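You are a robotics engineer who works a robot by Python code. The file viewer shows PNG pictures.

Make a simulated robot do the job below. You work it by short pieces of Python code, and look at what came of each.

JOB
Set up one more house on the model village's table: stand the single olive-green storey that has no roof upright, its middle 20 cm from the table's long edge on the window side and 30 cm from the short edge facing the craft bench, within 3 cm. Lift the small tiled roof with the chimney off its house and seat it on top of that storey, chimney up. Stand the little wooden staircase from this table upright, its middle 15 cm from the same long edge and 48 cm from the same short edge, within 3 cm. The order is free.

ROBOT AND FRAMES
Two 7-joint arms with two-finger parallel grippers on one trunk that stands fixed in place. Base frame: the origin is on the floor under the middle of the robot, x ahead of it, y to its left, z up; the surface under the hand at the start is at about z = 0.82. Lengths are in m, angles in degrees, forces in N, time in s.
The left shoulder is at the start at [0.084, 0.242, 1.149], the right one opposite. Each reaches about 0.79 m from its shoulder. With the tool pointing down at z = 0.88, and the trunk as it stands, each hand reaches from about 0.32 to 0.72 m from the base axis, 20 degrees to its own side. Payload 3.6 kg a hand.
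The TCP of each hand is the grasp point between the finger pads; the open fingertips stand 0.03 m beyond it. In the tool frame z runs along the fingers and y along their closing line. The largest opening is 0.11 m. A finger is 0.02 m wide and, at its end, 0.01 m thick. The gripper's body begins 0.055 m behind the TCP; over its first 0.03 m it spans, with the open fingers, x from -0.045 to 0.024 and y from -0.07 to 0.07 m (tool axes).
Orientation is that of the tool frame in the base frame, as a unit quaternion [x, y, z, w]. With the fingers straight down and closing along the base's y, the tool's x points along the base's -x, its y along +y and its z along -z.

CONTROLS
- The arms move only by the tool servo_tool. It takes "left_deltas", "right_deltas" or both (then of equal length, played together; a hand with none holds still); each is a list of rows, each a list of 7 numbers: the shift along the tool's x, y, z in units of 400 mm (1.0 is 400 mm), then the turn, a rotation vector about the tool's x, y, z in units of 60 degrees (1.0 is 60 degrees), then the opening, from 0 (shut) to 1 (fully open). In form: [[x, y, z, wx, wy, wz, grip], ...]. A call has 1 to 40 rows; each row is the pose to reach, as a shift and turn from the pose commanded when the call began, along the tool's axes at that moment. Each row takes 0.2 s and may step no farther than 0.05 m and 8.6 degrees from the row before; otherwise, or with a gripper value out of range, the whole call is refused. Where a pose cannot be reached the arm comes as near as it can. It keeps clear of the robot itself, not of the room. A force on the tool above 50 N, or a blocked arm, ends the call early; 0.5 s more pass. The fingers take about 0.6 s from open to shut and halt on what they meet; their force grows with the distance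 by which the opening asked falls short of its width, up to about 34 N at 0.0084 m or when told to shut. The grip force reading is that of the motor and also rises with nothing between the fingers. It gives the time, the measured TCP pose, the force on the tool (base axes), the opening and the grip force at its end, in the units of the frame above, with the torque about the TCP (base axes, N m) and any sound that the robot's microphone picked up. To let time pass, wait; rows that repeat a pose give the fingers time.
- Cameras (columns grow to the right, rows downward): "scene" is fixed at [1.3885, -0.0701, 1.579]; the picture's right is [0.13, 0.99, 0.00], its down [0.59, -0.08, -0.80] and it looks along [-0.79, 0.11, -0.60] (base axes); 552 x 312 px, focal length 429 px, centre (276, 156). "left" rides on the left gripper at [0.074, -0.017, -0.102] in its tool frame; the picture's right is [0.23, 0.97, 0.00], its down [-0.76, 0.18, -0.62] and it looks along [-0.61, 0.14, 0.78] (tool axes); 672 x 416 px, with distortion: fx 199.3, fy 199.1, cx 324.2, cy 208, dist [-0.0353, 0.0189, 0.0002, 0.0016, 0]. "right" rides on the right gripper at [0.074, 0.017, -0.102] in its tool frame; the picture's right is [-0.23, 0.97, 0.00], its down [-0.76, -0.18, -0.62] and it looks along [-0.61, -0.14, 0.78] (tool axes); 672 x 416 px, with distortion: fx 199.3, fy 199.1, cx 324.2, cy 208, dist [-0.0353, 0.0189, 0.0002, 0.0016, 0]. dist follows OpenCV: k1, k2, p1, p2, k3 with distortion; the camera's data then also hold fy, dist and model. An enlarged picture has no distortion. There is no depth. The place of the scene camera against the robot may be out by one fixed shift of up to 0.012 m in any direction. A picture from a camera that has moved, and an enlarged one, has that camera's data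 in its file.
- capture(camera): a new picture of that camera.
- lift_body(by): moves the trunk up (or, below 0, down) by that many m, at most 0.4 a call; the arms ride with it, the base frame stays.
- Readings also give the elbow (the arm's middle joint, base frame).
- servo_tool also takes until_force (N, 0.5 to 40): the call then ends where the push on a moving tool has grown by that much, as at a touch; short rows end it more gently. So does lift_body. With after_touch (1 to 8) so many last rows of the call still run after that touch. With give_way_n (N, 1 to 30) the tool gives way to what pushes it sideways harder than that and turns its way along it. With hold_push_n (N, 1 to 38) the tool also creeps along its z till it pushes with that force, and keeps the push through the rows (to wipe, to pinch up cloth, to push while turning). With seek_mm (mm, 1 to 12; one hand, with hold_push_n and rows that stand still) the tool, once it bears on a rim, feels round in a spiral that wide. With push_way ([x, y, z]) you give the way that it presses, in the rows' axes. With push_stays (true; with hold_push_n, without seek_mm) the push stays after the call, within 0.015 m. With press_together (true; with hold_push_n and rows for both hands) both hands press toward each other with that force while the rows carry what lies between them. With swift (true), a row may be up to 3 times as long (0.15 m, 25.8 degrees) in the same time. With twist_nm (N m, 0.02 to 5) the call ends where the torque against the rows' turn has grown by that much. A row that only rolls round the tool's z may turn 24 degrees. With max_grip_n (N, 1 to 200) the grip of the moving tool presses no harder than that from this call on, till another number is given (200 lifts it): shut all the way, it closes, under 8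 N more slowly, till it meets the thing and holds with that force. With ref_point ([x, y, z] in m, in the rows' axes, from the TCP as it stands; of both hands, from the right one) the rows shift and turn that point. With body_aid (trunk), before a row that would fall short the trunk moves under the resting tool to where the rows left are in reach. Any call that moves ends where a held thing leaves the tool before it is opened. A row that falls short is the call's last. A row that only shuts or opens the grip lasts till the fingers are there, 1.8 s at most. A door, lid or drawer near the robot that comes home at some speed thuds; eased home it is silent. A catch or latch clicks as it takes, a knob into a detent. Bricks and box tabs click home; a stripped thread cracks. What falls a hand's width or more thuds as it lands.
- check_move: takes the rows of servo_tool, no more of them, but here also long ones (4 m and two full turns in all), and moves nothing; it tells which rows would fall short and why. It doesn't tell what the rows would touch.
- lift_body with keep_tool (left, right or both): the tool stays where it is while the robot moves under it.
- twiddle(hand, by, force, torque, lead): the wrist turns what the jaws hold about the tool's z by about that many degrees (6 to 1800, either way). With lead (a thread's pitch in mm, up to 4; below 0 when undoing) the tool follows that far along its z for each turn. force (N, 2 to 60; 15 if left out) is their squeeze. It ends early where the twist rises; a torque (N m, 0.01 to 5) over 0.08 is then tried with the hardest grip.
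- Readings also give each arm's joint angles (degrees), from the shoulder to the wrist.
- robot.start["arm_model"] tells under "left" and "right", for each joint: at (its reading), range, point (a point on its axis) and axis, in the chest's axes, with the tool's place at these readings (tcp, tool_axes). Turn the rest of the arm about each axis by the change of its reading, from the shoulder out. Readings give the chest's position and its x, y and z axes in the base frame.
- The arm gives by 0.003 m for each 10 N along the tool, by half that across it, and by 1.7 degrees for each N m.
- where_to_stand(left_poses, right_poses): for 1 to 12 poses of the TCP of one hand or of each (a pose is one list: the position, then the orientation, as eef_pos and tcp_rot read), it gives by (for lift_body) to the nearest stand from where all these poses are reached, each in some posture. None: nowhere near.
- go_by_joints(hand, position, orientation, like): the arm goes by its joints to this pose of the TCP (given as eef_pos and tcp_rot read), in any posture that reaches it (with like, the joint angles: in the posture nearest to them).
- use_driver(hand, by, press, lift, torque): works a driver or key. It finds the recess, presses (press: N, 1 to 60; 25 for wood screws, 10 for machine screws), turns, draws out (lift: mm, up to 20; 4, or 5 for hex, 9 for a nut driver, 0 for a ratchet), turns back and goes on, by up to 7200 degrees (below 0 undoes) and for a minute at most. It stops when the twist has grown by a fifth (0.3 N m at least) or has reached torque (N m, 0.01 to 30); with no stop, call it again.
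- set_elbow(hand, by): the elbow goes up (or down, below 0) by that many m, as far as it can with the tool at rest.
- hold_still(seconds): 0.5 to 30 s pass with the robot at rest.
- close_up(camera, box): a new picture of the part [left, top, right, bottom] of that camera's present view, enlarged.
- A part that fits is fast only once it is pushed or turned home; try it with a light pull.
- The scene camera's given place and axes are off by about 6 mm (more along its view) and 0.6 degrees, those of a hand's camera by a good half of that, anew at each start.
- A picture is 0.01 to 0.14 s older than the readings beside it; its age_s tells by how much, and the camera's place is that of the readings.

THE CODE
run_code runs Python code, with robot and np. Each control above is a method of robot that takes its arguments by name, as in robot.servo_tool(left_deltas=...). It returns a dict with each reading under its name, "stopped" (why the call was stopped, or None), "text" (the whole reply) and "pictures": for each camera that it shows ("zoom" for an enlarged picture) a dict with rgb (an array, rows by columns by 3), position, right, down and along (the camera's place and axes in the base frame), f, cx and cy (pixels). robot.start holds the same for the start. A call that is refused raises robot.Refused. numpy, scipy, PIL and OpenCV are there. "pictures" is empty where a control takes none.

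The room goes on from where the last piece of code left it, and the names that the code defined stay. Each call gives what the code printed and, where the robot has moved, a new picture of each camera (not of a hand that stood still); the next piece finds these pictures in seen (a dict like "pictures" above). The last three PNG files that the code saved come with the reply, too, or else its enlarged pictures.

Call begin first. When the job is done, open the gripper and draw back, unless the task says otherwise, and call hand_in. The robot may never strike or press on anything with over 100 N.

Request:
begin()

```text
The code runs in /workdir/runs/start0.
t: 0.0
left_eef_pos: [0.4642, 0.3322, 1.1713]
left_tcp_rot: [-0.001, 1.0, -0.001, 0.0]
left_contact_force: [-0.5, 0.1, 0.8]
left_wrist_torque: [-0.04, -0.01, 0.01]
left_finger_gap: 0.1104
left_grasp_force: 0.1
left_joint angles: [142.9, 56.4, -108.1, 96.4, 163.9, -133.0, 88.7]
left_elbow: [0.2343, 0.4856, 1.2704]
right_eef_pos: [0.5057, -0.1455, 1.1352]
right_tcp_rot: [0.0, 1.0, 0.001, 0.0]
right_contact_force: [0.7, -0.1, -0.4]
right_wrist_torque: [0.02, -0.01, -0.03]
right_finger_gap: 0.1102
right_grasp_force: 0.1
right_joint angles: [127.9, 31.0, -96.9, 90.1, 154.6, -120.4, 100.3]
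right_elbow: [0.3379, -0.3782, 1.2766]
trunk travel left (down, up): [-0.266, 0.498]
chest position: [0.0659, 0.0003, 1.153]
chest axes: [[0.9836, -0.0002, -0.1806], [0.0002, 1.0, -0.0001], [0.1806, 0.0, 0.9836]]
at 0 s; pictures: scene, right, left
```

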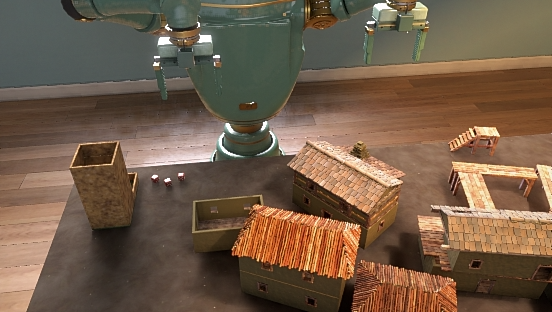

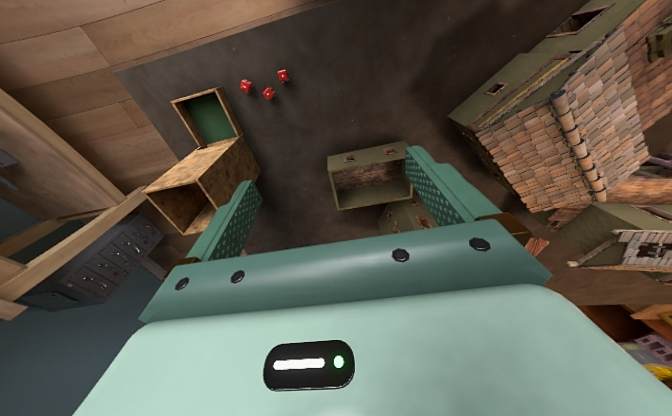

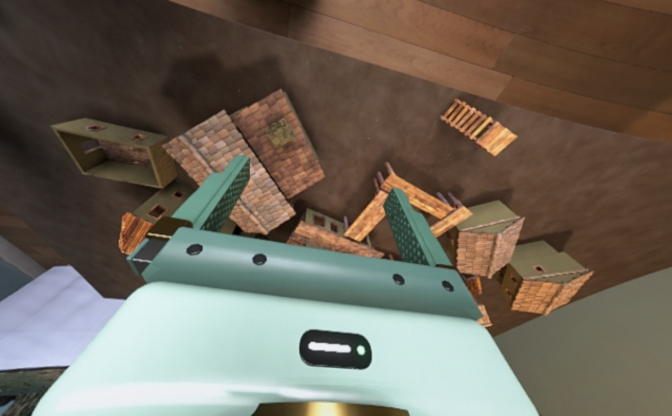

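```python
import os
print(os.listdir('.'))
print(robot.start.keys())
for k,v in robot.start['pictures'].items():
    print(k,{a:b for a,b in v.items() if a!='rgb'})
print(robot.start['arm_model'])
from PIL import Image
def sv(p,name,s=1):
    im=Image.fromarray(np.asarray(p['rgb']).astype(np.uint8))
    if s!=1: im=im.resize((int(im.width*s),int(im.height*s)),Image.LANCZOS)
    im.save(name)
r=robot.close_up(camera='scene',box=[276,100,552,256]); print(r['text']); print(r['pictures'].keys()); sv(r['pictures']['zoom'],'a.png')
r=robot.close_up(camera='scene',box=[20,120,296,276]); sv(r['pictures']['zoom'],'b.png')
sv(robot.start['pictures']['scene'],'c.png',2.5)
```

```text
['now.json', '.link', '.new', '.mark', '.shown', 'printed.txt', 'pics']
dict_keys(['stopped', 'text', 't', 'left_eef_pos', 'left_tcp_rot', 'left_contact_force', 'left_wrist_torque', 'left_finger_gap', 'left_grasp_force', 'left_joint angles', 'left_elbow', 'right_eef_pos', 'right_tcp_rot', 'right_contact_force', 'right_wrist_torque', 'right_finger_gap', 'right_grasp_force', 'right_joint angles', 'right_elbow', 'trunk travel left (down, up)', 'chest position', 'chest axes', 'pictures', 'arm_model'])
scene {'position': array([ 1.3885, -0.0701,  1.579 ]), 'right': array([0.1344, 0.9909, 0.    ]), 'down': array([ 0.5941, -0.0806, -0.8003]), 'along': array([-0.7931,  0.1076, -0.5996]), 'f': 428.6, 'cx': 276.0, 'cy': 156.0, 'age_s': 0.046}
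right {'position': array([ 0.433 , -0.131 ,  1.2373]), 'right': array([ 2.277e-01,  9.737e-01, -8.000e-04]), 'down': array([ 0.7604, -0.1773,  0.6248]), 'along': array([ 0.6082, -0.1429, -0.7809]), 'f': 199.3, 'cx': 324.2, 'cy': 208.0, 'fy': 199.1, 'dist': array([-0.0353,  0.0189,  0.0002,  0.0016,  0.    ]), 'model': 'radial', 'age_s': 0.049}
left {'position': array([0.3902, 0.3144, 1.272 ]), 'right': array([-2.271e-01,  9.738e-01, -6.000e-04]), 'down': array([0.7611, 0.1779, 0.6239]), 'along': array([ 0.6076,  0.1413, -0.7816]), 'f': 199.3, 'cx': 324.2, 'cy': 208.0, 'fy': 199.1, 'dist': array([-0.0353,  0.0189,  0.0002,  0.0016,  0.    ]), 'model': 'radial', 'age_s': 0.028}
{'left': {'at': [142.88, 56.41, -108.11, 96.41, 163.86, -133.04, 88.73], 'range': [[-66.0, 170.0], [-23.0, 147.0], [-147.0, 147.0], [2.0, 144.0], [-164.0, 164.0], [-164.0, 164.0], [-172.0, 172.0]], 'point': [[0.0193, 0.1736, 0.0002], [0.0193, 0.2416, 0.0002], [0.0505, 0.3196, 0.0415], [0.1445, 0.4862, 0.1509], [0.2196, 0.4518, 0.2012], [0.3535, 0.3313, 0.278], [0.3634, 0.3313, 0.2239]], 'axis': [[0.0, -1.0, -0.0001], [-0.7977, -0.0001, 0.6031], [-0.3336, -0.833, -0.4414], [0.602, 0.1721, -0.7797], [-0.6837, 0.6157, -0.3919], [-0.942, -0.0203, 0.3351], [-0.1812, -0.0001, 0.9835]], 'slides': [False, False, False, False, False, False, False], 'tcp': [0.3879, 0.3313, 0.0911], 'tool_axes': [[-0.9835, -0.0011, -0.1811], [-0.0011, 1.0, -0.0001], [0.1812, 0.0001, -0.9835]]}, 'right': {'at': [127.86, 30.96, -96.88, 90.13, 154.58, -120.36, 100.32], 'range': [[-66.0, 170.0], [-23.0, 147.0], [-147.0, 147.0], [2.0, 144.0], [-164.0, 164.0], [-164.0, 164.0], [-172.0, 172.0]], 'point': [[0.0193, -0.1738, 0.0002], [0.0193, -0.2418, 0.0002], [0.0826, -0.29, 0.0495], [0.2443, -0.3775, 0.1709], [0.3079, -0.3139, 0.2063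], [0.4009, -0.1469, 0.249], [0.4109, -0.147, 0.1949]], 'axis': [[0.0, -1.0, -0.0001], [0.6142, 0.0001, -0.7891], [0.6767, -0.5145, 0.5267], [-0.5612, 0.1027, 0.8213], [0.4751, 0.8525, 0.218], [0.9284, 0.1556, -0.3374], [0.1815, -0.0007, -0.9834]], 'slides': [False, False, False, False, False, False, False], 'tcp': [0.4354, -0.1471, 0.0622], 'tool_axes': [[-0.9834, -0.0009, -0.1815], [-0.0008, 1.0, -0.0008], [0.1815, -0.0007, -0.9834]]}}
2.00 times; it has an f, cx and cy of its own
dict_keys(['zoom'])
at 0 s; pictures: a.png, b.png, c.png
```

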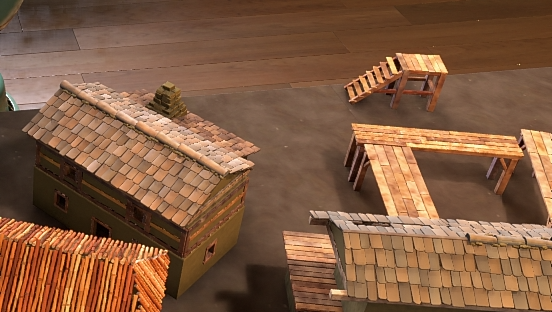

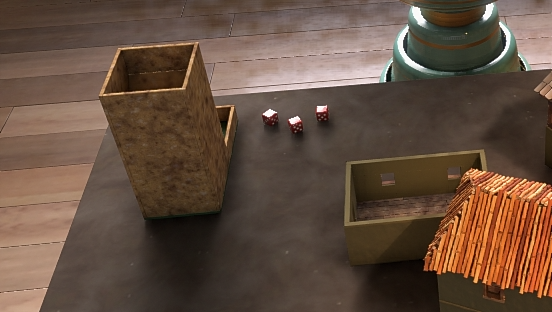

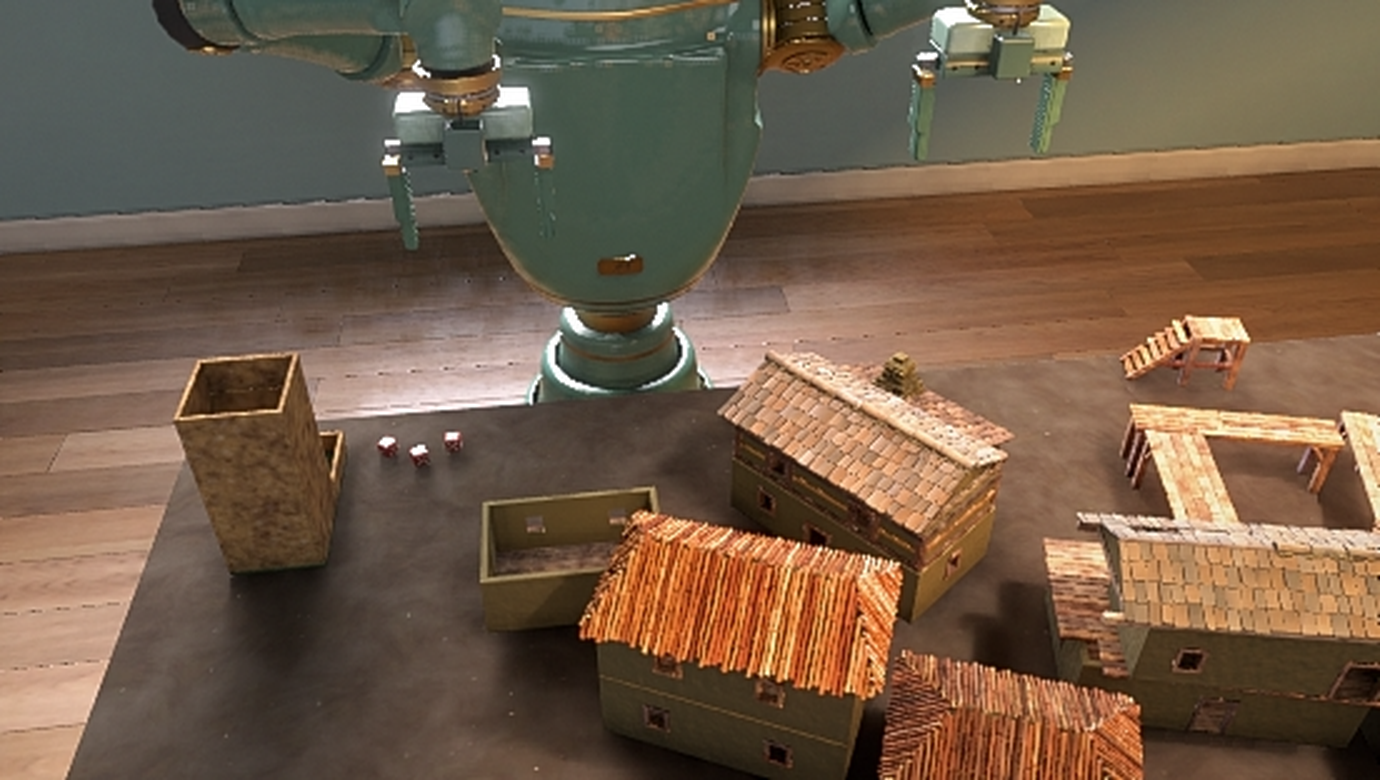

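```python
import cv2
from scipy.spatial.transform import Rotation as R, Slerp
np.set_printoptions(precision=4,suppress=True)
def ray(p,u,v):
    if 'dist' in p and p.get('dist') is not None and np.any(p['dist']):
        K=np.array([[p['f'],0,p['cx']],[0,p.get('fy',p['f']),p['cy']],[0,0,1]])
        x,y=cv2.undistortPointsIter(np.array([[[u,v]]],float),K,np.array(p['dist']),None,None,(3,100,1e-9))[0,0]
    else:
        x=(u-p['cx'])/p['f']; y=(v-p['cy'])/p.get('fy',p['f'])
    d=x*np.array(p['right'])+y*np.array(p['down'])+np.array(p['along'])
    return np.array(p['position']),d/np.linalg.norm(d)
def onz(p,u,v,z):
    o,d=ray(p,u,v); return o+d*(z-o[2])/d[2]
def proj(p,X):
    X=np.atleast_2d(X)-np.array(p['position'])
    c=np.stack([X@p['right'],X@p['down'],X@p['along']],1)
    K=np.array([[p['f'],0,p['cx']],[0,p.get('fy',p['f']),p['cy']],[0,0,1]])
    d=np.array(p['dist']) if p.get('dist') is not None else np.zeros(5)
    return cv2.projectPoints(c,np.zeros(3),np.zeros(3),K,d)[0][:,0]
def tri(obs):
    A=np.zeros((3,3));b=np.zeros(3);rs=[]
    for p,u,v in obs:
        o,d=ray(p,u,v);M=np.eye(3)-np.outer(d,d);A+=M;b+=M@o;rs.append((o,M))
    X=np.linalg.solve(A,b)
    return X,[round(float(np.linalg.norm(M@(X-o))),4) for o,M in rs]
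S0=robot.start['pictures']
for u,v in [(75,178),(28,312),(130,167),(290,156),(552,134),(400,146)]:
    print(u,v,onz(S0['scene'],u,v,0.82))
for u,v in [(115,70),(330,3),(150,150)]:
    print(u,v,onz(S0['right'],u,v,0.82))
for u,v in [(180,2),(440,82),(672,143),(500,337),(672,265)]:
    print(u,v,onz(S0['left'],u,v,0.82))
r=robot.close_up(camera='left',box=[130,60,380,260]); sv(r['pictures']['zoom'],'a.png'); print({a:b for a,b in r['pictures']['zoom'].items() if a!='rgb'}, r['pictures']['zoom']['rgb'].shape)
r=robot.close_up(camera='left',box=[420,80,540,170]); sv(r['pictures']['zoom'],'b.png')
r=robot.close_up(camera='right',box=[0,100,300,416]); sv(r['pictures']['zoom'],'c.png')
```

```text
75 178 [ 0.4104 -0.4981  0.82  ]
28 312 [ 0.8308 -0.4919  0.82  ]
130 167 [ 0.3804 -0.3541  0.82  ]
290 156 [0.3901 0.1071 0.82  ]
552 134 [0.3869 0.9489 0.82  ]
400 146 [0.385  0.4475 0.82  ]
115 70 [ 0.3757 -0.4923  0.82  ]
330 3 [ 0.3802 -0.1107  0.82  ]
150 150 [ 0.5103 -0.5455  0.82  ]
180 2 [0.3834 0.0751 0.82  ]
440 82 [0.3846 0.5437 0.82  ]
672 143 [0.389  1.0981 0.82  ]
500 337 [1.4852 1.6771 0.82  ]
672 265 [0.7136 1.6381 0.82  ]
{'position': array([0.3902, 0.3144, 1.272 ]), 'right': array([-0.2271,  0.9738, -0.0006]), 'down': array([0.7611, 0.1779, 0.6239]), 'along': array([ 0.6076,  0.1413, -0.7816]), 'f': 406.8, 'cx': 480.9, 'cy': 307.7, 'age_s': 0.028} (416, 672, 3)
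at 0 s; pictures: a.png, b.png, c.png
```

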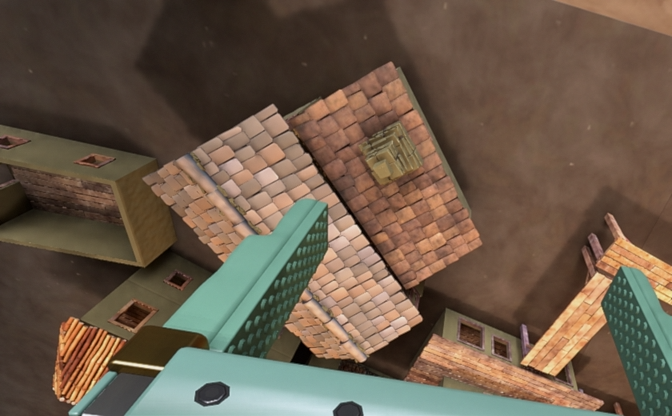

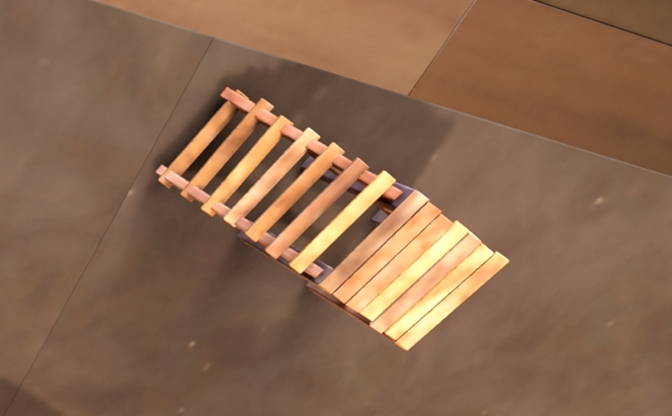

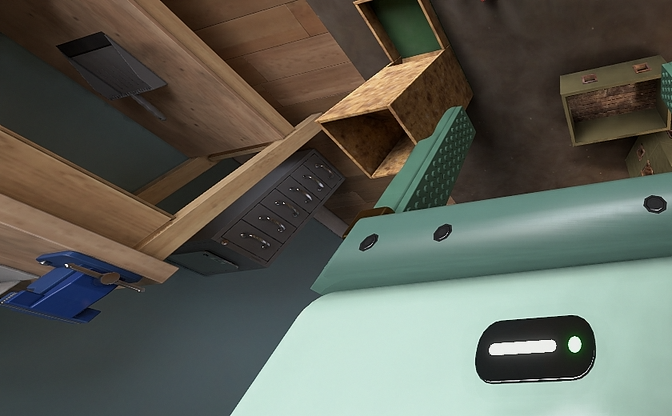

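```python
ST=dict(robot.start)
CMD={h:[np.array(ST[h+'_eef_pos'],float),R.from_quat(ST[h+'_tcp_rot'])] for h in ('left','right')}
GRIP={'left':1.0,'right':1.0}
RD=R.from_quat([0,1,0,0])
def down(yaw=0,pitch=0,roll=0):
    # yaw about base z; pitch>0 swings fingers forward (before yaw)
    return R.from_euler('z',yaw,degrees=True)*R.from_euler('y',-pitch,degrees=True)*R.from_euler('x',roll,degrees=True)*RD
def upd(r):
    for k,v in r.items():
        if k not in('pictures',): ST[k]=v
def sync(h):
    CMD[h]=[np.array(ST[h+'_eef_pos'],float),R.from_quat(ST[h+'_tcp_rot'])]
def rows_to(h,pos,rot,grip,step=0.03,astep=6,n=None,ease=True):
    p0,r0=CMD[h]
    dp=r0.inv().apply(np.array(pos)-p0); rv=(r0.inv()*rot).as_rotvec()
    ang=np.degrees(np.linalg.norm(rv))
    if n is None: n=max(1,int(np.ceil(max(np.linalg.norm(dp)/step,ang/astep))))
    return [list(dp*(i/n)/0.4)+list(np.degrees(rv)*(i/n)/60)+[grip] for i in range(1,n+1)]
def rep(h,r):
    print(h,'t',r.get('t'),'pos',r.get(h+'_eef_pos'),'F',r.get(h+'_contact_force'),'T',r.get(h+'_wrist_torque'),'gap',r.get(h+'_finger_gap'),'gf',r.get(h+'_grasp_force'),'J',r.get(h+'_joint angles'),'STOP:' if r['stopped'] else '',r['stopped'] or '')
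    for l in r['text'].split('\n'):
        if not any(l.startswith(k) for k in ('left_','right_','t:','chest','trunk')) and l.strip(): print('   >',l)
def mv(h,pos=None,rot=None,grip=None,step=0.03,astep=6,quiet=False,hold=0,**kw):
    if pos is None: pos=CMD[h][0]
    if rot is None: rot=CMD[h][1]
    if grip is None: grip=GRIP[h]
    pos=np.array(pos,float)
    while True:
        rows=rows_to(h,pos,rot,grip,step,astep)
        last=len(rows)+hold<=40
        if last: rows=rows+[rows[-1]]*hold
        else: rows=rows[:min(40,len(rows)-1)]
        r=robot.servo_tool(**{h+'_deltas':[[float(x) for x in q] for q in rows]},**kw); upd(r); GRIP[h]=grip
        p0,r0=CMD[h]; q=np.array(rows[-1])
        CMD[h]=[p0+r0.apply(q[:3]*0.4), r0*R.from_rotvec(np.radians(q[3:6]*60))]
        e=np.linalg.norm(CMD[h][0]-ST[h+'_eef_pos']); ea=np.degrees((CMD[h][1].inv()*R.from_quat(ST[h+'_tcp_rot'])).magnitude())
        if r['stopped'] or e>0.006 or ea>2.5:
            print('  !! off by',round(e,4),round(ea,1)); sync(h); rep(h,r); return r
        if last: break
    if not quiet: rep(h,r)
    return r
def chk(h,pos,rot,step=0.03):
    rows=rows_to(h,pos,rot,GRIP[h],step,6)
    if len(rows)>40: rows=rows_to(h,pos,rot,GRIP[h],n=40)
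    r=robot.check_move(**{h+'_deltas':[[float(x) for x in q] for q in rows]}); print(r['text']); return r
def cap(c):
    r=robot.capture(camera=c); return r['pictures'][c]
def zoom(c,box,name=None):
    r=robot.close_up(camera=c,box=[int(x) for x in box]); p=r['pictures']['zoom']
    if name: sv(p,name)
    return p
chk('right',[0.55,-0.25,1.25],down(0,50))
r=mv('right',[0.55,-0.25,1.25],down(0,50))
print(r['text'])
```

```text
every row is in reach
right t 2.2 pos [0.5497, -0.251, 1.2496] F [0.1, 1.1, 0.3] T [0.0, -0.02, -0.01] gap 0.1102 gf 0.0 J [127.9, 53.6, -80.5, 110.7, 107.5, -104.5, 89.3]  
   > right joints allow a turn about the tool's z of: [80.0, -270.0]
t: 2.2
left_eef_pos: [0.4642, 0.3322, 1.1716]
left_tcp_rot: [-0.001, 1.0, -0.001, 0.0]
left_contact_force: [1.1, 0.6, 0.2]
left_wrist_torque: [0.0, 0.0, -0.02]
left_finger_gap: 0.1104
left_grasp_force: 0.2
left_joint angles: [142.9, 56.3, -108.1, 96.3, 163.9, -133.1, 88.7]
left_elbow: [0.2343, 0.4856, 1.2704]
right_eef_pos: [0.5497, -0.251, 1.2496]
right_tcp_rot: [-0.001, 0.907, 0.0, 0.422]
right_contact_force: [0.1, 1.1, 0.3]
right_wrist_torque: [0.0, -0.02, -0.01]
right_finger_gap: 0.1102
right_grasp_force: 0.0
right_joint angles: [127.9, 53.6, -80.5, 110.7, 107.5, -104.5, 89.3]
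right_elbow: [0.2677, -0.4744, 1.2511]
right joints allow a turn about the tool's z of: [80.0, -270.0]
trunk travel left (down, up): [-0.266, 0.498]
chest position: [0.0657, 0.0002, 1.1531]
chest axes: [[0.9836, 0.0, -0.1805], [0.0, 1.0, 0.0], [0.1805, 0.0, 0.9836]]
at 2 s; pictures: scene, right
```

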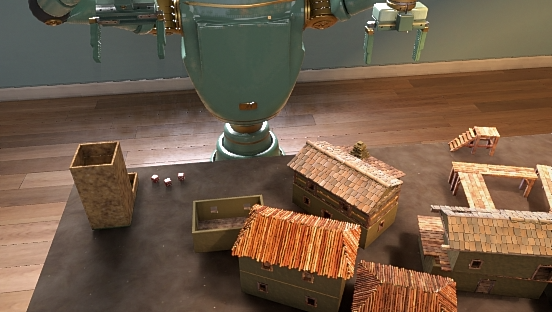

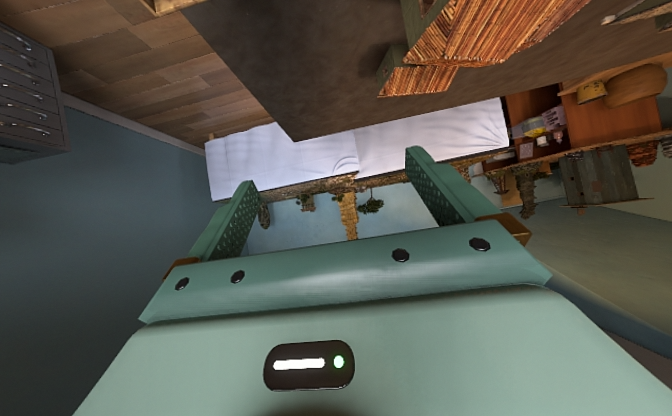

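```python
chk('right',[0.42,-0.55,1.30],down(-80,65))
print(robot.where_to_stand(right_poses=[[0.42,-0.55,1.30]+list(down(-80,65).as_quat())])['text'])
```

```text
right hand would fall short: row 14 (row 14: joint 1, 6 at its end (1 is at the shoulder); short by 0.019 m and 4.0 degrees; another posture of the arm reaches the last pose; with body_aid the robot looks for a place from which the rows are in reach)
by: 0.0
at 2 s; pictures: scene
```

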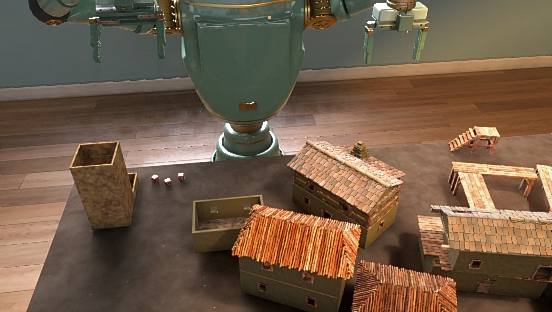

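```python
for p,y,pt in [([0.35,-0.65,1.20],-80,65),([0.3,-0.7,1.2],-100,65),([0.25,-0.72,1.15],-110,65)]:
    chk('right',p,down(y,pt))
```

```text
every row is in reach
right hand would fall short: row 12, 13, 14, 15, 16, 17, 18 (row 12: joint 1, 6 at its end (1 is at the shoulder); short by 0.01 m and 2.0 degrees; another posture of the arm reaches the last pose; with body_aid the robot looks for a place from which the rows are in reach)
right hand would fall short: row 11, 12, 13, 14, 15, 16, 17, 18, 19 (row 11: joint 1, 6 at its end (1 is at the shoulder); short by 0.02 m and 4.0 degrees; another posture of the arm reaches the last pose; with body_aid the robot looks for a place from which the rows are in reach)
at 2 s; pictures: scene
```

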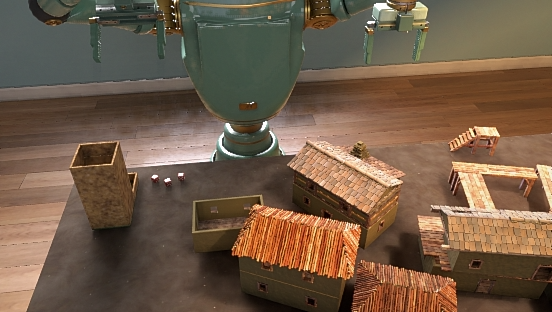

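```python
r=mv('right',[0.35,-0.65,1.20],down(-80,65))
p=cap('right'); Image.fromarray(p['rgb'][::-1,::-1]).resize((1344,832)).save('a.png')
```

```text
right t 6.0 pos [0.3486, -0.6529, 1.2009] F [-0.3, 0.1, 0.1] T [-0.02, -0.01, 0.03] gap 0.1102 gf 0.0 J [131.1, 97.4, -90.1, 117.4, 88.0, -147.0, 127.4]  
   > right joints allow a turn about the tool's z of: [40.0, -300.0]
at 6 s; pictures: scene, right, a.png
```

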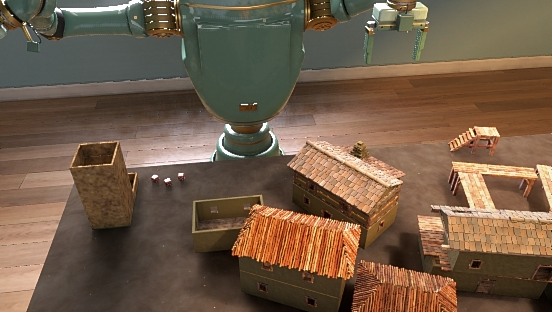

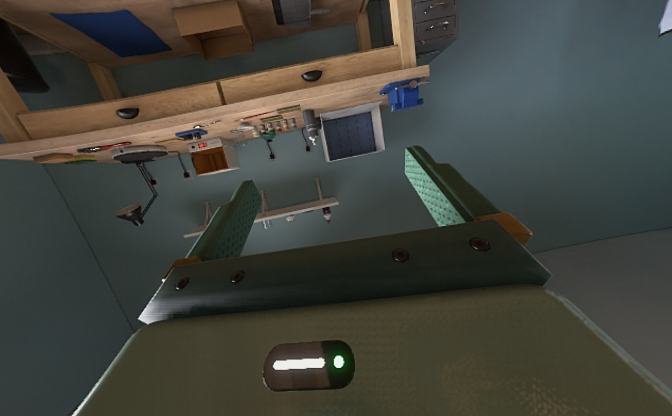

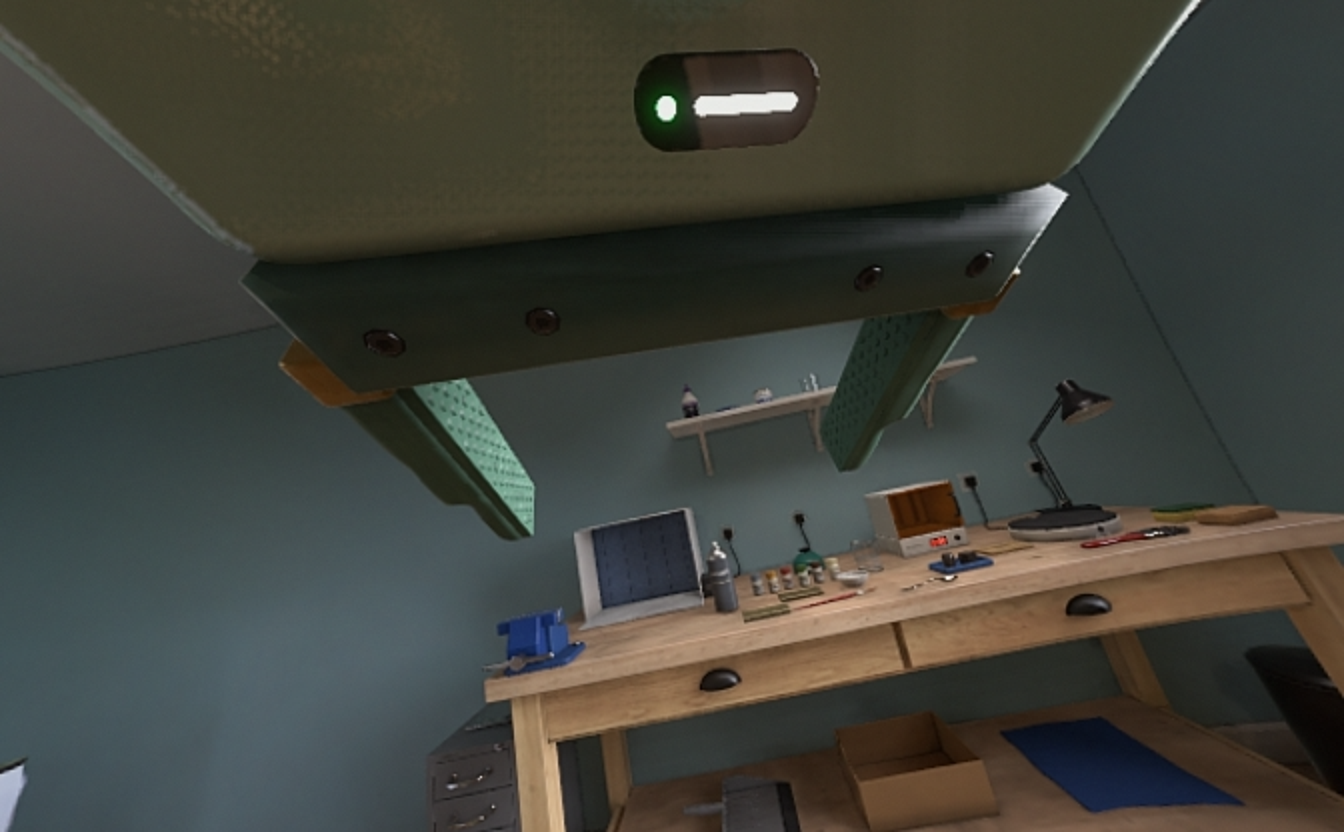

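```python
rot=down(-80,65)*R.from_euler('z',-80,degrees=True)
print(rot.apply([-0.61,-0.14,0.78]), (down(-80,65)*R.from_euler('z',-120,degrees=True)).apply([-0.61,-0.14,0.78]),(down(-80,65)*R.from_euler('z',40,degrees=True)).apply([-0.61,-0.14,0.78]))
```

```text
[ 0.7083 -0.6976 -0.1087] [ 0.6985 -0.5158 -0.4962] [-0.3413 -0.9399  0.0123]
at 6 s; pictures: none, as the robot has not moved
```

```python
rot=down(-80,75)*R.from_euler('z',35,degrees=True)
chk('right',[0.33,-0.70,1.20],rot)
r=mv('right',[0.33,-0.70,1.20],rot)
p=cap('right'); Image.fromarray(p['rgb'][::-1,::-1]).resize((1344,832)).save('a.png')
```

```text
every row is in reach
right t 7.8 pos [0.3292, -0.7016, 1.2002] F [0.3, 0.3, -0.1] T [0.03, -0.01, 0.03] gap 0.1102 gf 0.0 J [131.1, 105.0, -92.7, 116.6, 60.2, -123.2, 142.1]  
   > right joints allow a turn about the tool's z of: [30.0, -320.0]
at 8 s; pictures: scene, right, a.png
```

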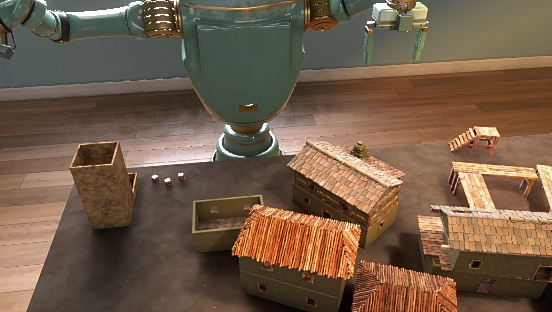

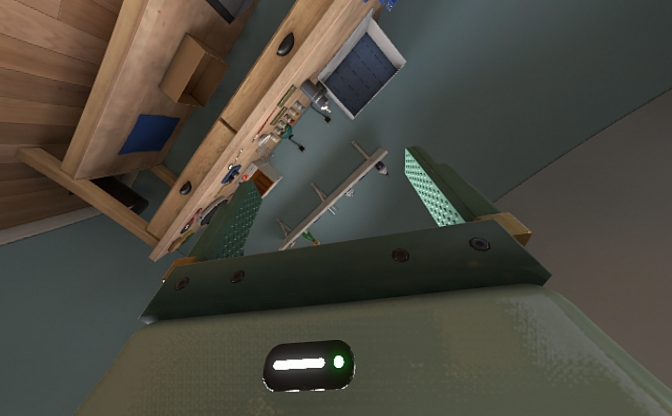

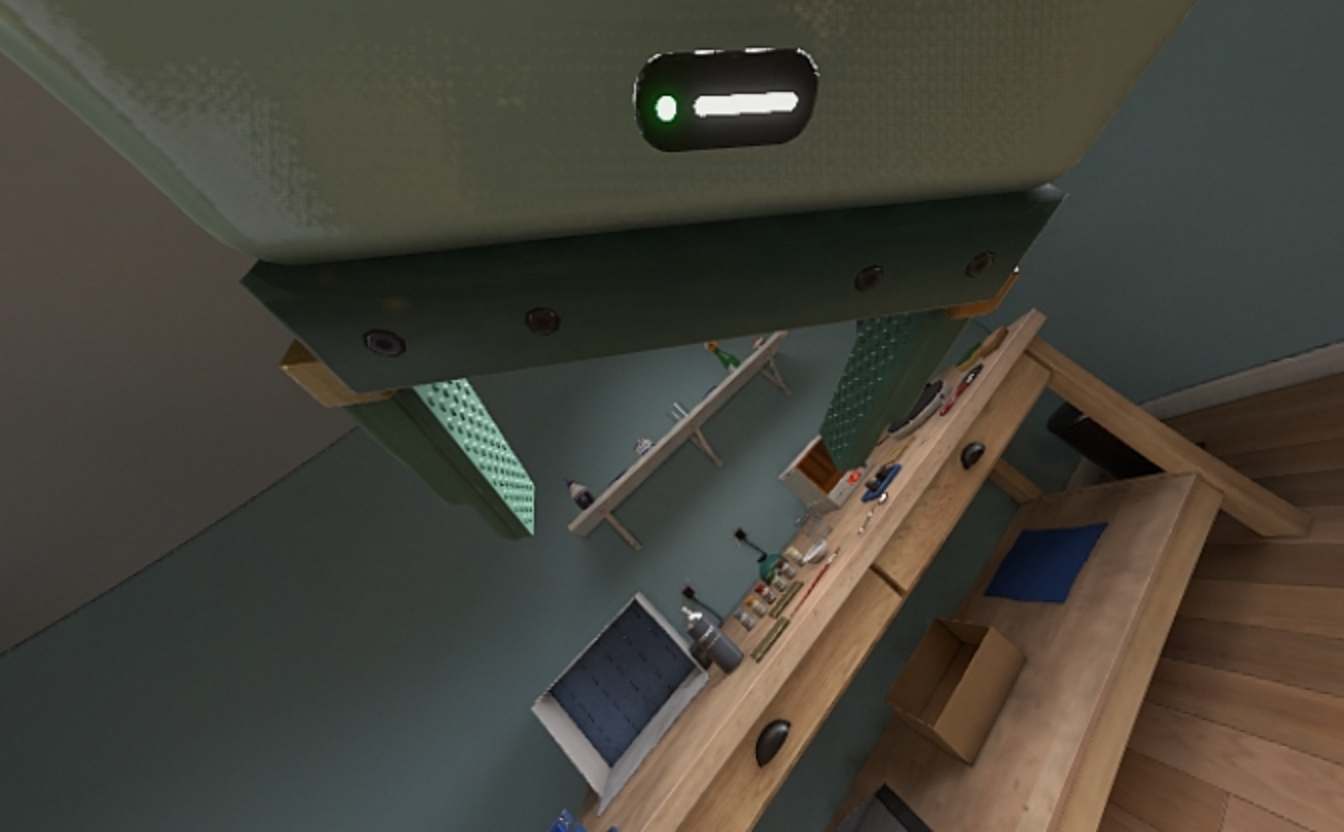

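```python
p=seen['right']
for uv in [(0,240),(0,300),(0,400)]: print(ray(p,*uv))
print(onz(p,0,238,0))
for pos,y,pt,rl in [([0.2,-0.78,1.2],-105,85,20),([0.1,-0.8,1.2],-120,85,10),([0.05,-0.8,1.15],-130,85,0),([0.05,-0.85,1.15],-130,85,-30)]:
    chk('right',pos,down(y,pt)*R.from_euler('z',rl,degrees=True))
```

```text
(array([ 0.3665, -0.5833,  1.1772]), array([-0.7971, -0.4053, -0.4475]))
(array([ 0.3665, -0.5833,  1.1772]), array([-0.8773, -0.3443, -0.3344]))
(array([ 0.3665, -0.5833,  1.1772]), array([-0.9576, -0.2464, -0.1494]))
[-1.7054 -1.6461  0.    ]
every row is in reach
every row is in reach
every row is in reach
every row is in reach
at 8 s; pictures: scene
```

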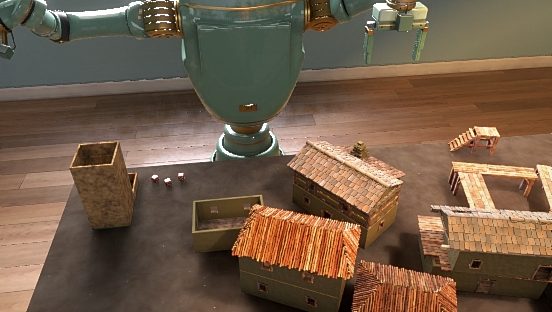

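```python
print(onz(p,20,152,0))
r=mv('right',[0.1,-0.8,1.2],down(-125,85)*R.from_euler('z',10,degrees=True))
```

```text
[-0.9083 -1.5992  0.    ]
right t 10.1 pos [0.1008, -0.8002, 1.2] F [-0.4, 0.5, -0.2] T [0.01, 0.0, -0.01] gap 0.1102 gf 0.1 J [119.4, 118.6, -84.1, 100.8, 44.1, -135.4, 127.8]  
   > right joints allow a turn about the tool's z of: [80.0, -330.0]
at 10 s; pictures: scene, right
```

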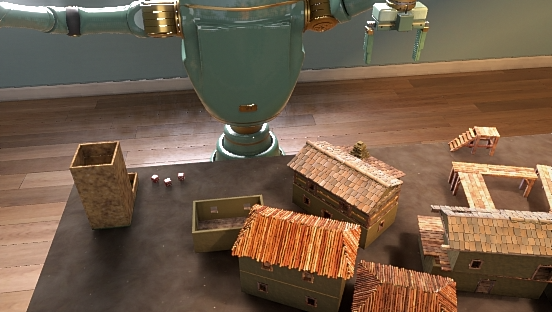

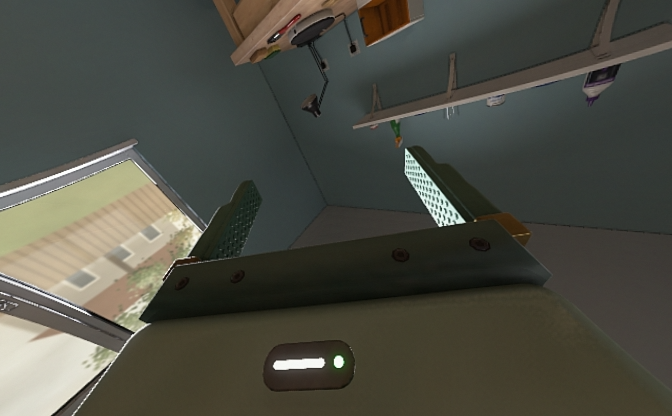

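```python
r=mv('right',[0.33,-0.70,1.20],down(-80,75)*R.from_euler('z',25,degrees=True))
r=mv('right',[0.35,-0.65,1.20],down(-80,65))
r=mv('right',[0.55,-0.25,1.25],down(0,50))
chk('right',[0.42,-0.2,1.12],down(0,-10))
r=mv('right',[0.42,-0.2,1.12],down(0,-10))
```

```text
right t 12.4 pos [0.3289, -0.7028, 1.2007] F [-0.2, -0.4, -0.9] T [0.01, -0.02, -0.05] gap 0.1102 gf 0.0 J [125.6, 105.1, -88.1, 116.7, 60.7, -122.6, 132.6]  
   > right joints allow a turn about the tool's z of: [40.0, -310.0]
right t 13.8 pos [0.3504, -0.6504, 1.2004] F [-1.2, 0.6, 0.2] T [0.0, -0.02, -0.01] gap 0.1102 gf 0.0 J [123.7, 97.0, -83.0, 117.6, 88.9, -147.2, 128.1]  
   > right joints allow a turn about the tool's z of: [40.0, -300.0]
right t 17.5 pos [0.549, -0.2521, 1.2486] F [-0.1, -0.6, 0.8] T [0.01, 0.01, -0.02] gap 0.1102 gf 0.0 J [122.4, 52.1, -71.4, 110.2, 109.1, -112.2, 91.6]  
   > right joints allow a turn about the tool's z of: [80.0, -280.0]
right hand would fall short: row 11 (row 11: joint 5 at its end (1 is at the shoulder); short by 0.013 m and 4.0 degrees; another posture of the arm reaches the last pose; with body_aid the robot looks for a place from which the rows are in reach)
  !! off by 0.0131 4.2
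right t 20.3 pos [0.428, -0.2057, 1.1287] F [0.2, -0.2, 0.1] T [0.0, -0.01, 0.0] gap 0.1102 gf 0.1 J [144.1, 43.2, -112.4, 107.5, 164.0, -113.9, 95.7]  
   > right hand out of reach, approached as far as the arm can: row 11 (row 11: joint 5 at its end (1 is at the shoulder); short by 0.013 m and 4.0 degrees)
   > right joints allow a turn about the tool's z of: [80.0, -270.0]
at 20 s; pictures: scene, right
```

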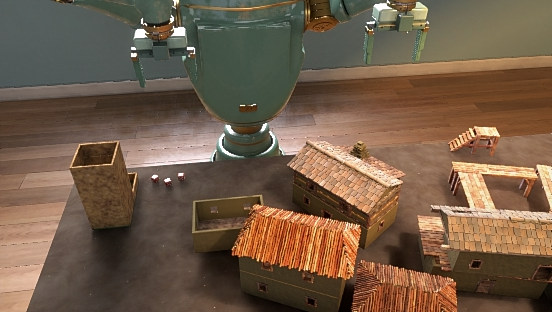

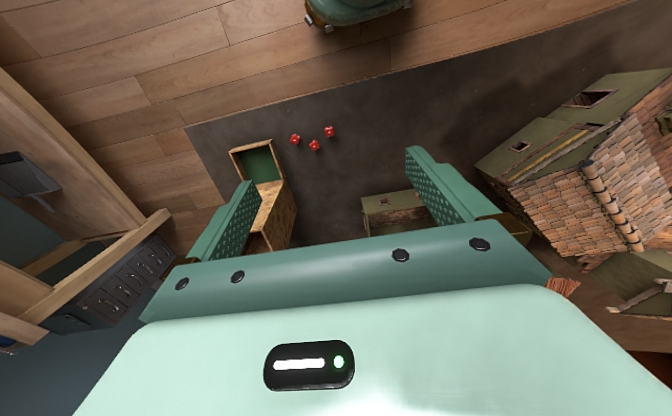

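```python
V={}
V['r1']=cap('right')
V['r1c']=zoom('right',[150,80,290,170],'a.png')
def ok(h,pos,rot,step=0.03):
    rows=rows_to(h,pos,rot,GRIP[h],step,6)
    if len(rows)>40: rows=rows_to(h,pos,rot,GRIP[h],n=40)
    r=robot.check_move(**{h+'_deltas':[[float(x) for x in q] for q in rows]})
    if 'every row is in reach' in r['text']: return True
    print('CHECK',r['text']); return False
def go(h,pos=None,rot=None,**kw):
    if pos is None: pos=CMD[h][0]
    if rot is None: rot=CMD[h][1]
    if not ok(h,pos,rot): raise RuntimeError('not in reach')
    return mv(h,pos,rot,**kw)
r=go('right',[0.60,-0.13,1.10],down(0,0))
V['r2']=cap('right')
V['r2s']=zoom('right',[230,60,430,200],'b.png')
```

```text
right t 22.3 pos [0.5998, -0.1304, 1.0991] F [0.0, -0.2, 0.5] T [0.02, -0.01, 0.0] gap 0.1102 gf 0.1 J [125.8, 16.1, -108.2, 61.3, 153.2, -113.4, 79.6]  
   > right joints allow a turn about the tool's z of: [100.0, -290.0]
at 22 s; pictures: scene, right, a.png, b.png
```

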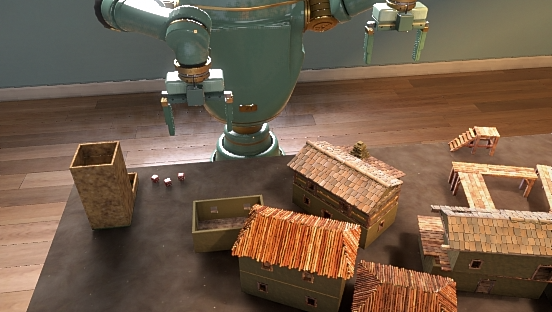

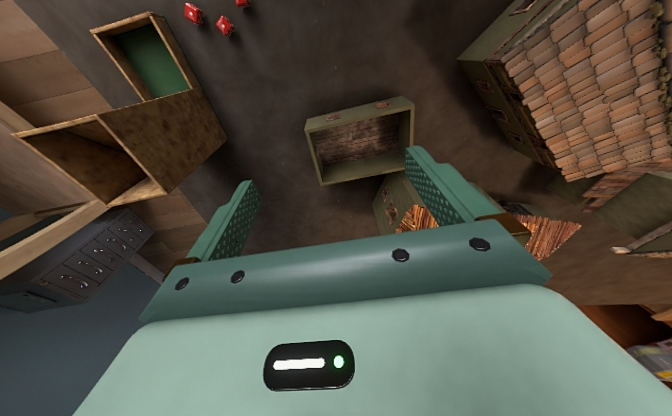

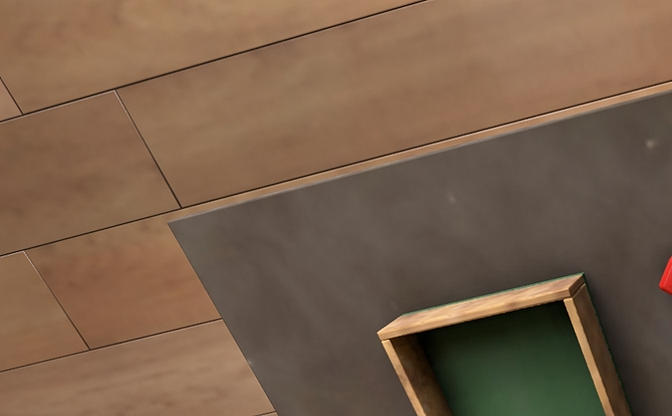

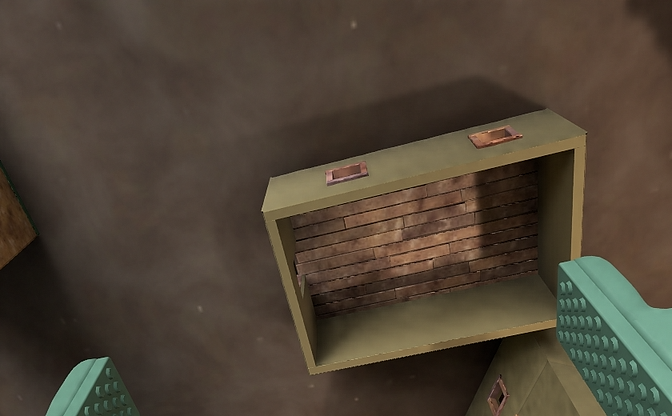

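```python
V['s_st']=zoom('scene',[180,185,290,260],'c.png')
r=go('right',[0.60,-0.26,1.10],down(0,0))
V['r3']=cap('right')
c=proj(V['r3'],[0.62,-0.125,0.86])[0]; print(c)
V['r3s']=zoom('right',[c[0]-90,c[1]-56,c[0]+90,c[1]+56],'a.png')
r=go('right',[0.56,-0.03,1.10],down(0,10))
V['r4']=cap('right')
c=proj(V['r4'],[0.62,-0.125,0.86])[0]; print(c)
V['r4s']=zoom('right',[c[0]-90,c[1]-56,c[0]+90,c[1]+56],'b.png')
```

```text
right t 24.4 pos [0.6001, -0.2594, 1.1013] F [-0.3, 0.0, -0.6] T [0.03, 0.03, 0.01] gap 0.1102 gf 0.0 J [126.2, 32.4, -107.8, 66.2, 150.2, -117.4, 71.2]  
   > right joints allow a turn about the tool's z of: [110.0, -280.0]
[412.089  102.2929]
right t 26.4 pos [0.5611, -0.0281, 1.0993] F [-0.3, -0.4, 0.4] T [0.0, 0.05, 0.03] gap 0.1102 gf 0.1 J [129.7, 9.9, -106.3, 75.4, 141.9, -99.7, 92.5]  
   > right joints allow a turn about the tool's z of: [100.0, -300.0]
[272.163  133.9417]
at 26 s; pictures: scene, right, c.png, a.png, b.png
```

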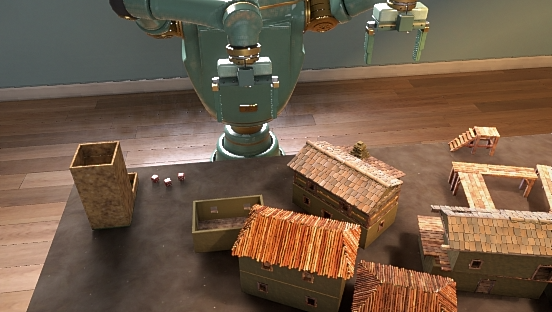

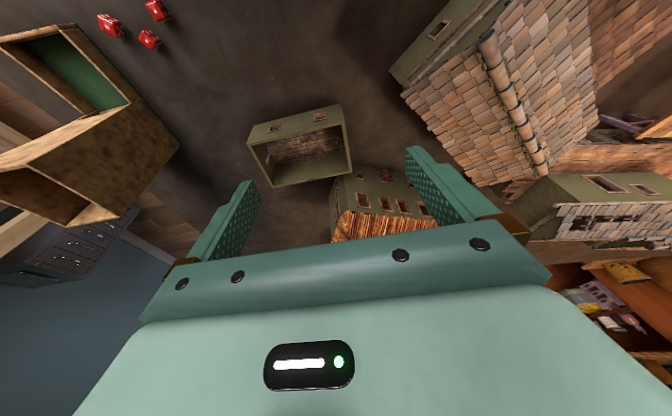

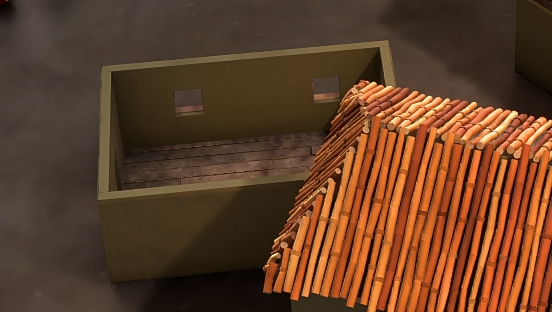

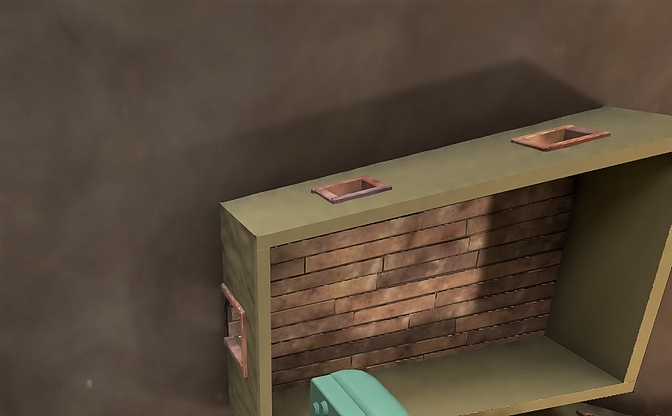

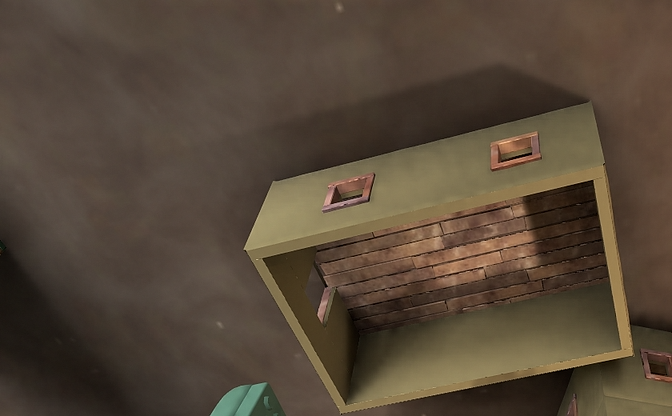

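```python
A=tri([(V['r2s'],262,211),(V['r3s'],257,238),(V['r4s'],245,249)]);print('near,-y top',A)
B=tri([(V['r2s'],587,132),(V['r4s'],605,164)]);print('near,+y top',B)
C=tri([(V['r2s'],310,375),(V['r4s'],341,413)]);print('far,-y top',C)
D=tri([(V['r3s'],633,391),(V['r4s'],633,355)]);print('far,+y top',D)
print('bot',tri([(V['r2s'],271,177),(V['r3s'],219,202),(V['r4s'],274,181)]),tri([(V['r2s'],547,109),(V['r3s'],607,105),(V['r4s'],591,101)]))
print('scene',tri([(V['r2s'],262,211),(V['r3s'],257,238),(V['r4s'],245,249),(V['s_st'],102,66)]))
for X in (A,B,C): print(proj(V['s_st'],X[0]))
print('corner',onz(V['r1c'],167,222,0.82),onz(V['r1c'],672,90,0.82),onz(V['r1c'],277,415,0.82), tri([(V['r1c'],167,222),(S0['right'],115,71)]))
```

```text
near,-y top (array([ 0.6147, -0.1648,  0.8855]), [0.0009, 0.0018, 0.0012])
near,+y top (array([0.6156, 0.0007, 0.884 ]), [0.0002, 0.0002])
far,-y top (array([ 0.721 , -0.1664,  0.8819]), [0.0003, 0.0003])
far,+y top (array([ 0.7201, -0.0001,  0.8857]), [0.0009, 0.0009])
bot (array([ 0.6144, -0.1649,  0.8187]), [0.0005, 0.0008, 0.0006]) (array([0.6149, 0.0007, 0.8213]), [0.0009, 0.0009, 0.001])
scene (array([ 0.6158, -0.165 ,  0.8825]), [0.0014, 0.002, 0.0014, 0.0011])
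[[100.4996  59.5184]]
[[388.5885  36.4267]]
[[ 94.3614 201.0795]]
corner [ 0.3761 -0.4966  0.82  ] [ 0.3772 -0.2601  0.82  ] [ 0.4693 -0.4978  0.82  ] (array([ 0.3759, -0.5027,  0.8106]), [0.0008, 0.0008])
at 26 s; pictures: none, as the robot has not moved
```

```python
def look(h,X,name,key,w=90):
    V[key]=cap(h)
    c=proj(V[key],X)[0]; hh=w*416/672
    W,H=(552,312) if h=='scene' else (672,416)
    c=[min(max(c[0],w),W-w),min(max(c[1],hh),H-hh)]
    V[key+'z']=zoom(h,[c[0]-w,c[1]-hh,c[0]+w,c[1]+hh],name); return V[key+'z']
r=go('right',[0.50,-0.2,1.12],down(0,5))
r=go('left',[0.50,0.27,1.12],down(0,5))
look('left',[0.53,0.25,0.9],'a.png','l1',110)
look('scene',[0.53,0.25,0.9],'b.png','s1',60)
```

```text
right t 28.2 pos [0.4992, -0.1981, 1.1208] F [-0.5, -0.3, 0.0] T [0.01, 0.01, 0.01] gap 0.1102 gf 0.1 J [137.9, 40.3, -108.9, 100.0, 148.3, -107.4, 89.6]  
   > right joints allow a turn about the tool's z of: [110.0, -300.0]
left t 29.2 pos [0.5, 0.2682, 1.1205] F [-0.3, 0.7, 0.4] T [-0.02, 0.02, 0.0] gap 0.1104 gf 0.1 J [134.2, 50.2, -104.4, 99.9, 148.1, -116.6, 87.3]  
   > left joints allow a turn about the tool's z of: [290.0, -110.0]
at 29 s; pictures: scene, right, left, a.png, b.png
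```

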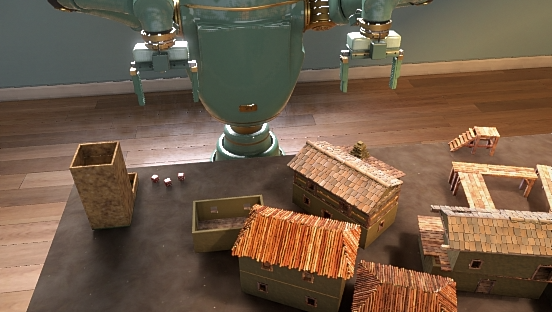

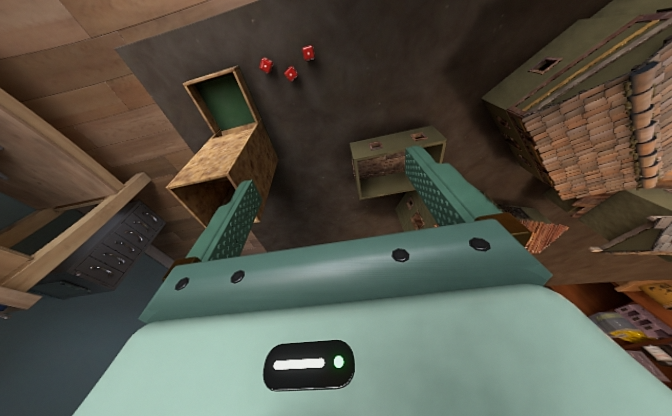

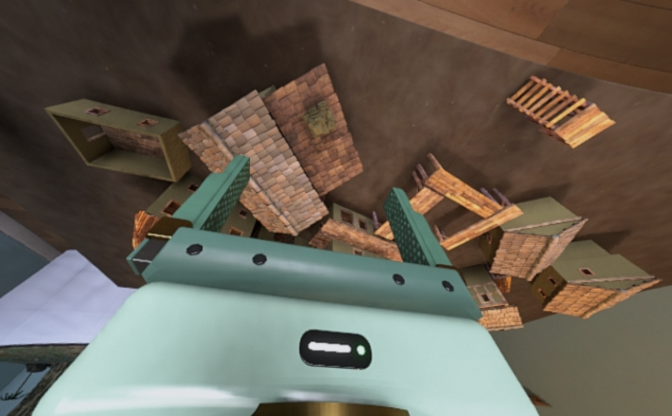

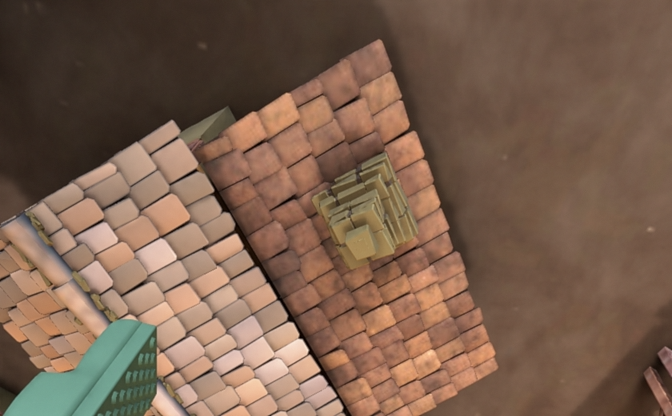

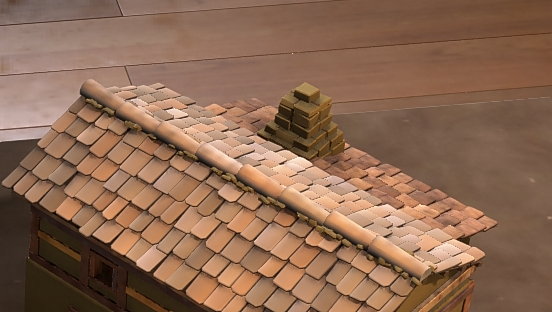

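```python
r=go('left',[0.46,0.38,1.05],down(-35,35))
look('left',[0.55,0.24,0.9],'a.png','l2',130)
```

```text
left t 31.3 pos [0.4595, 0.3811, 1.0503] F [0.5, 0.9, -0.2] T [0.01, 0.02, -0.02] gap 0.1104 gf 0.1 J [114.7, 91.1, -91.2, 119.8, 121.9, -78.6, 15.8]  
   > left joints allow a turn about the tool's z of: [180.0, -150.0]
at 31 s; pictures: scene, left, a.png
```

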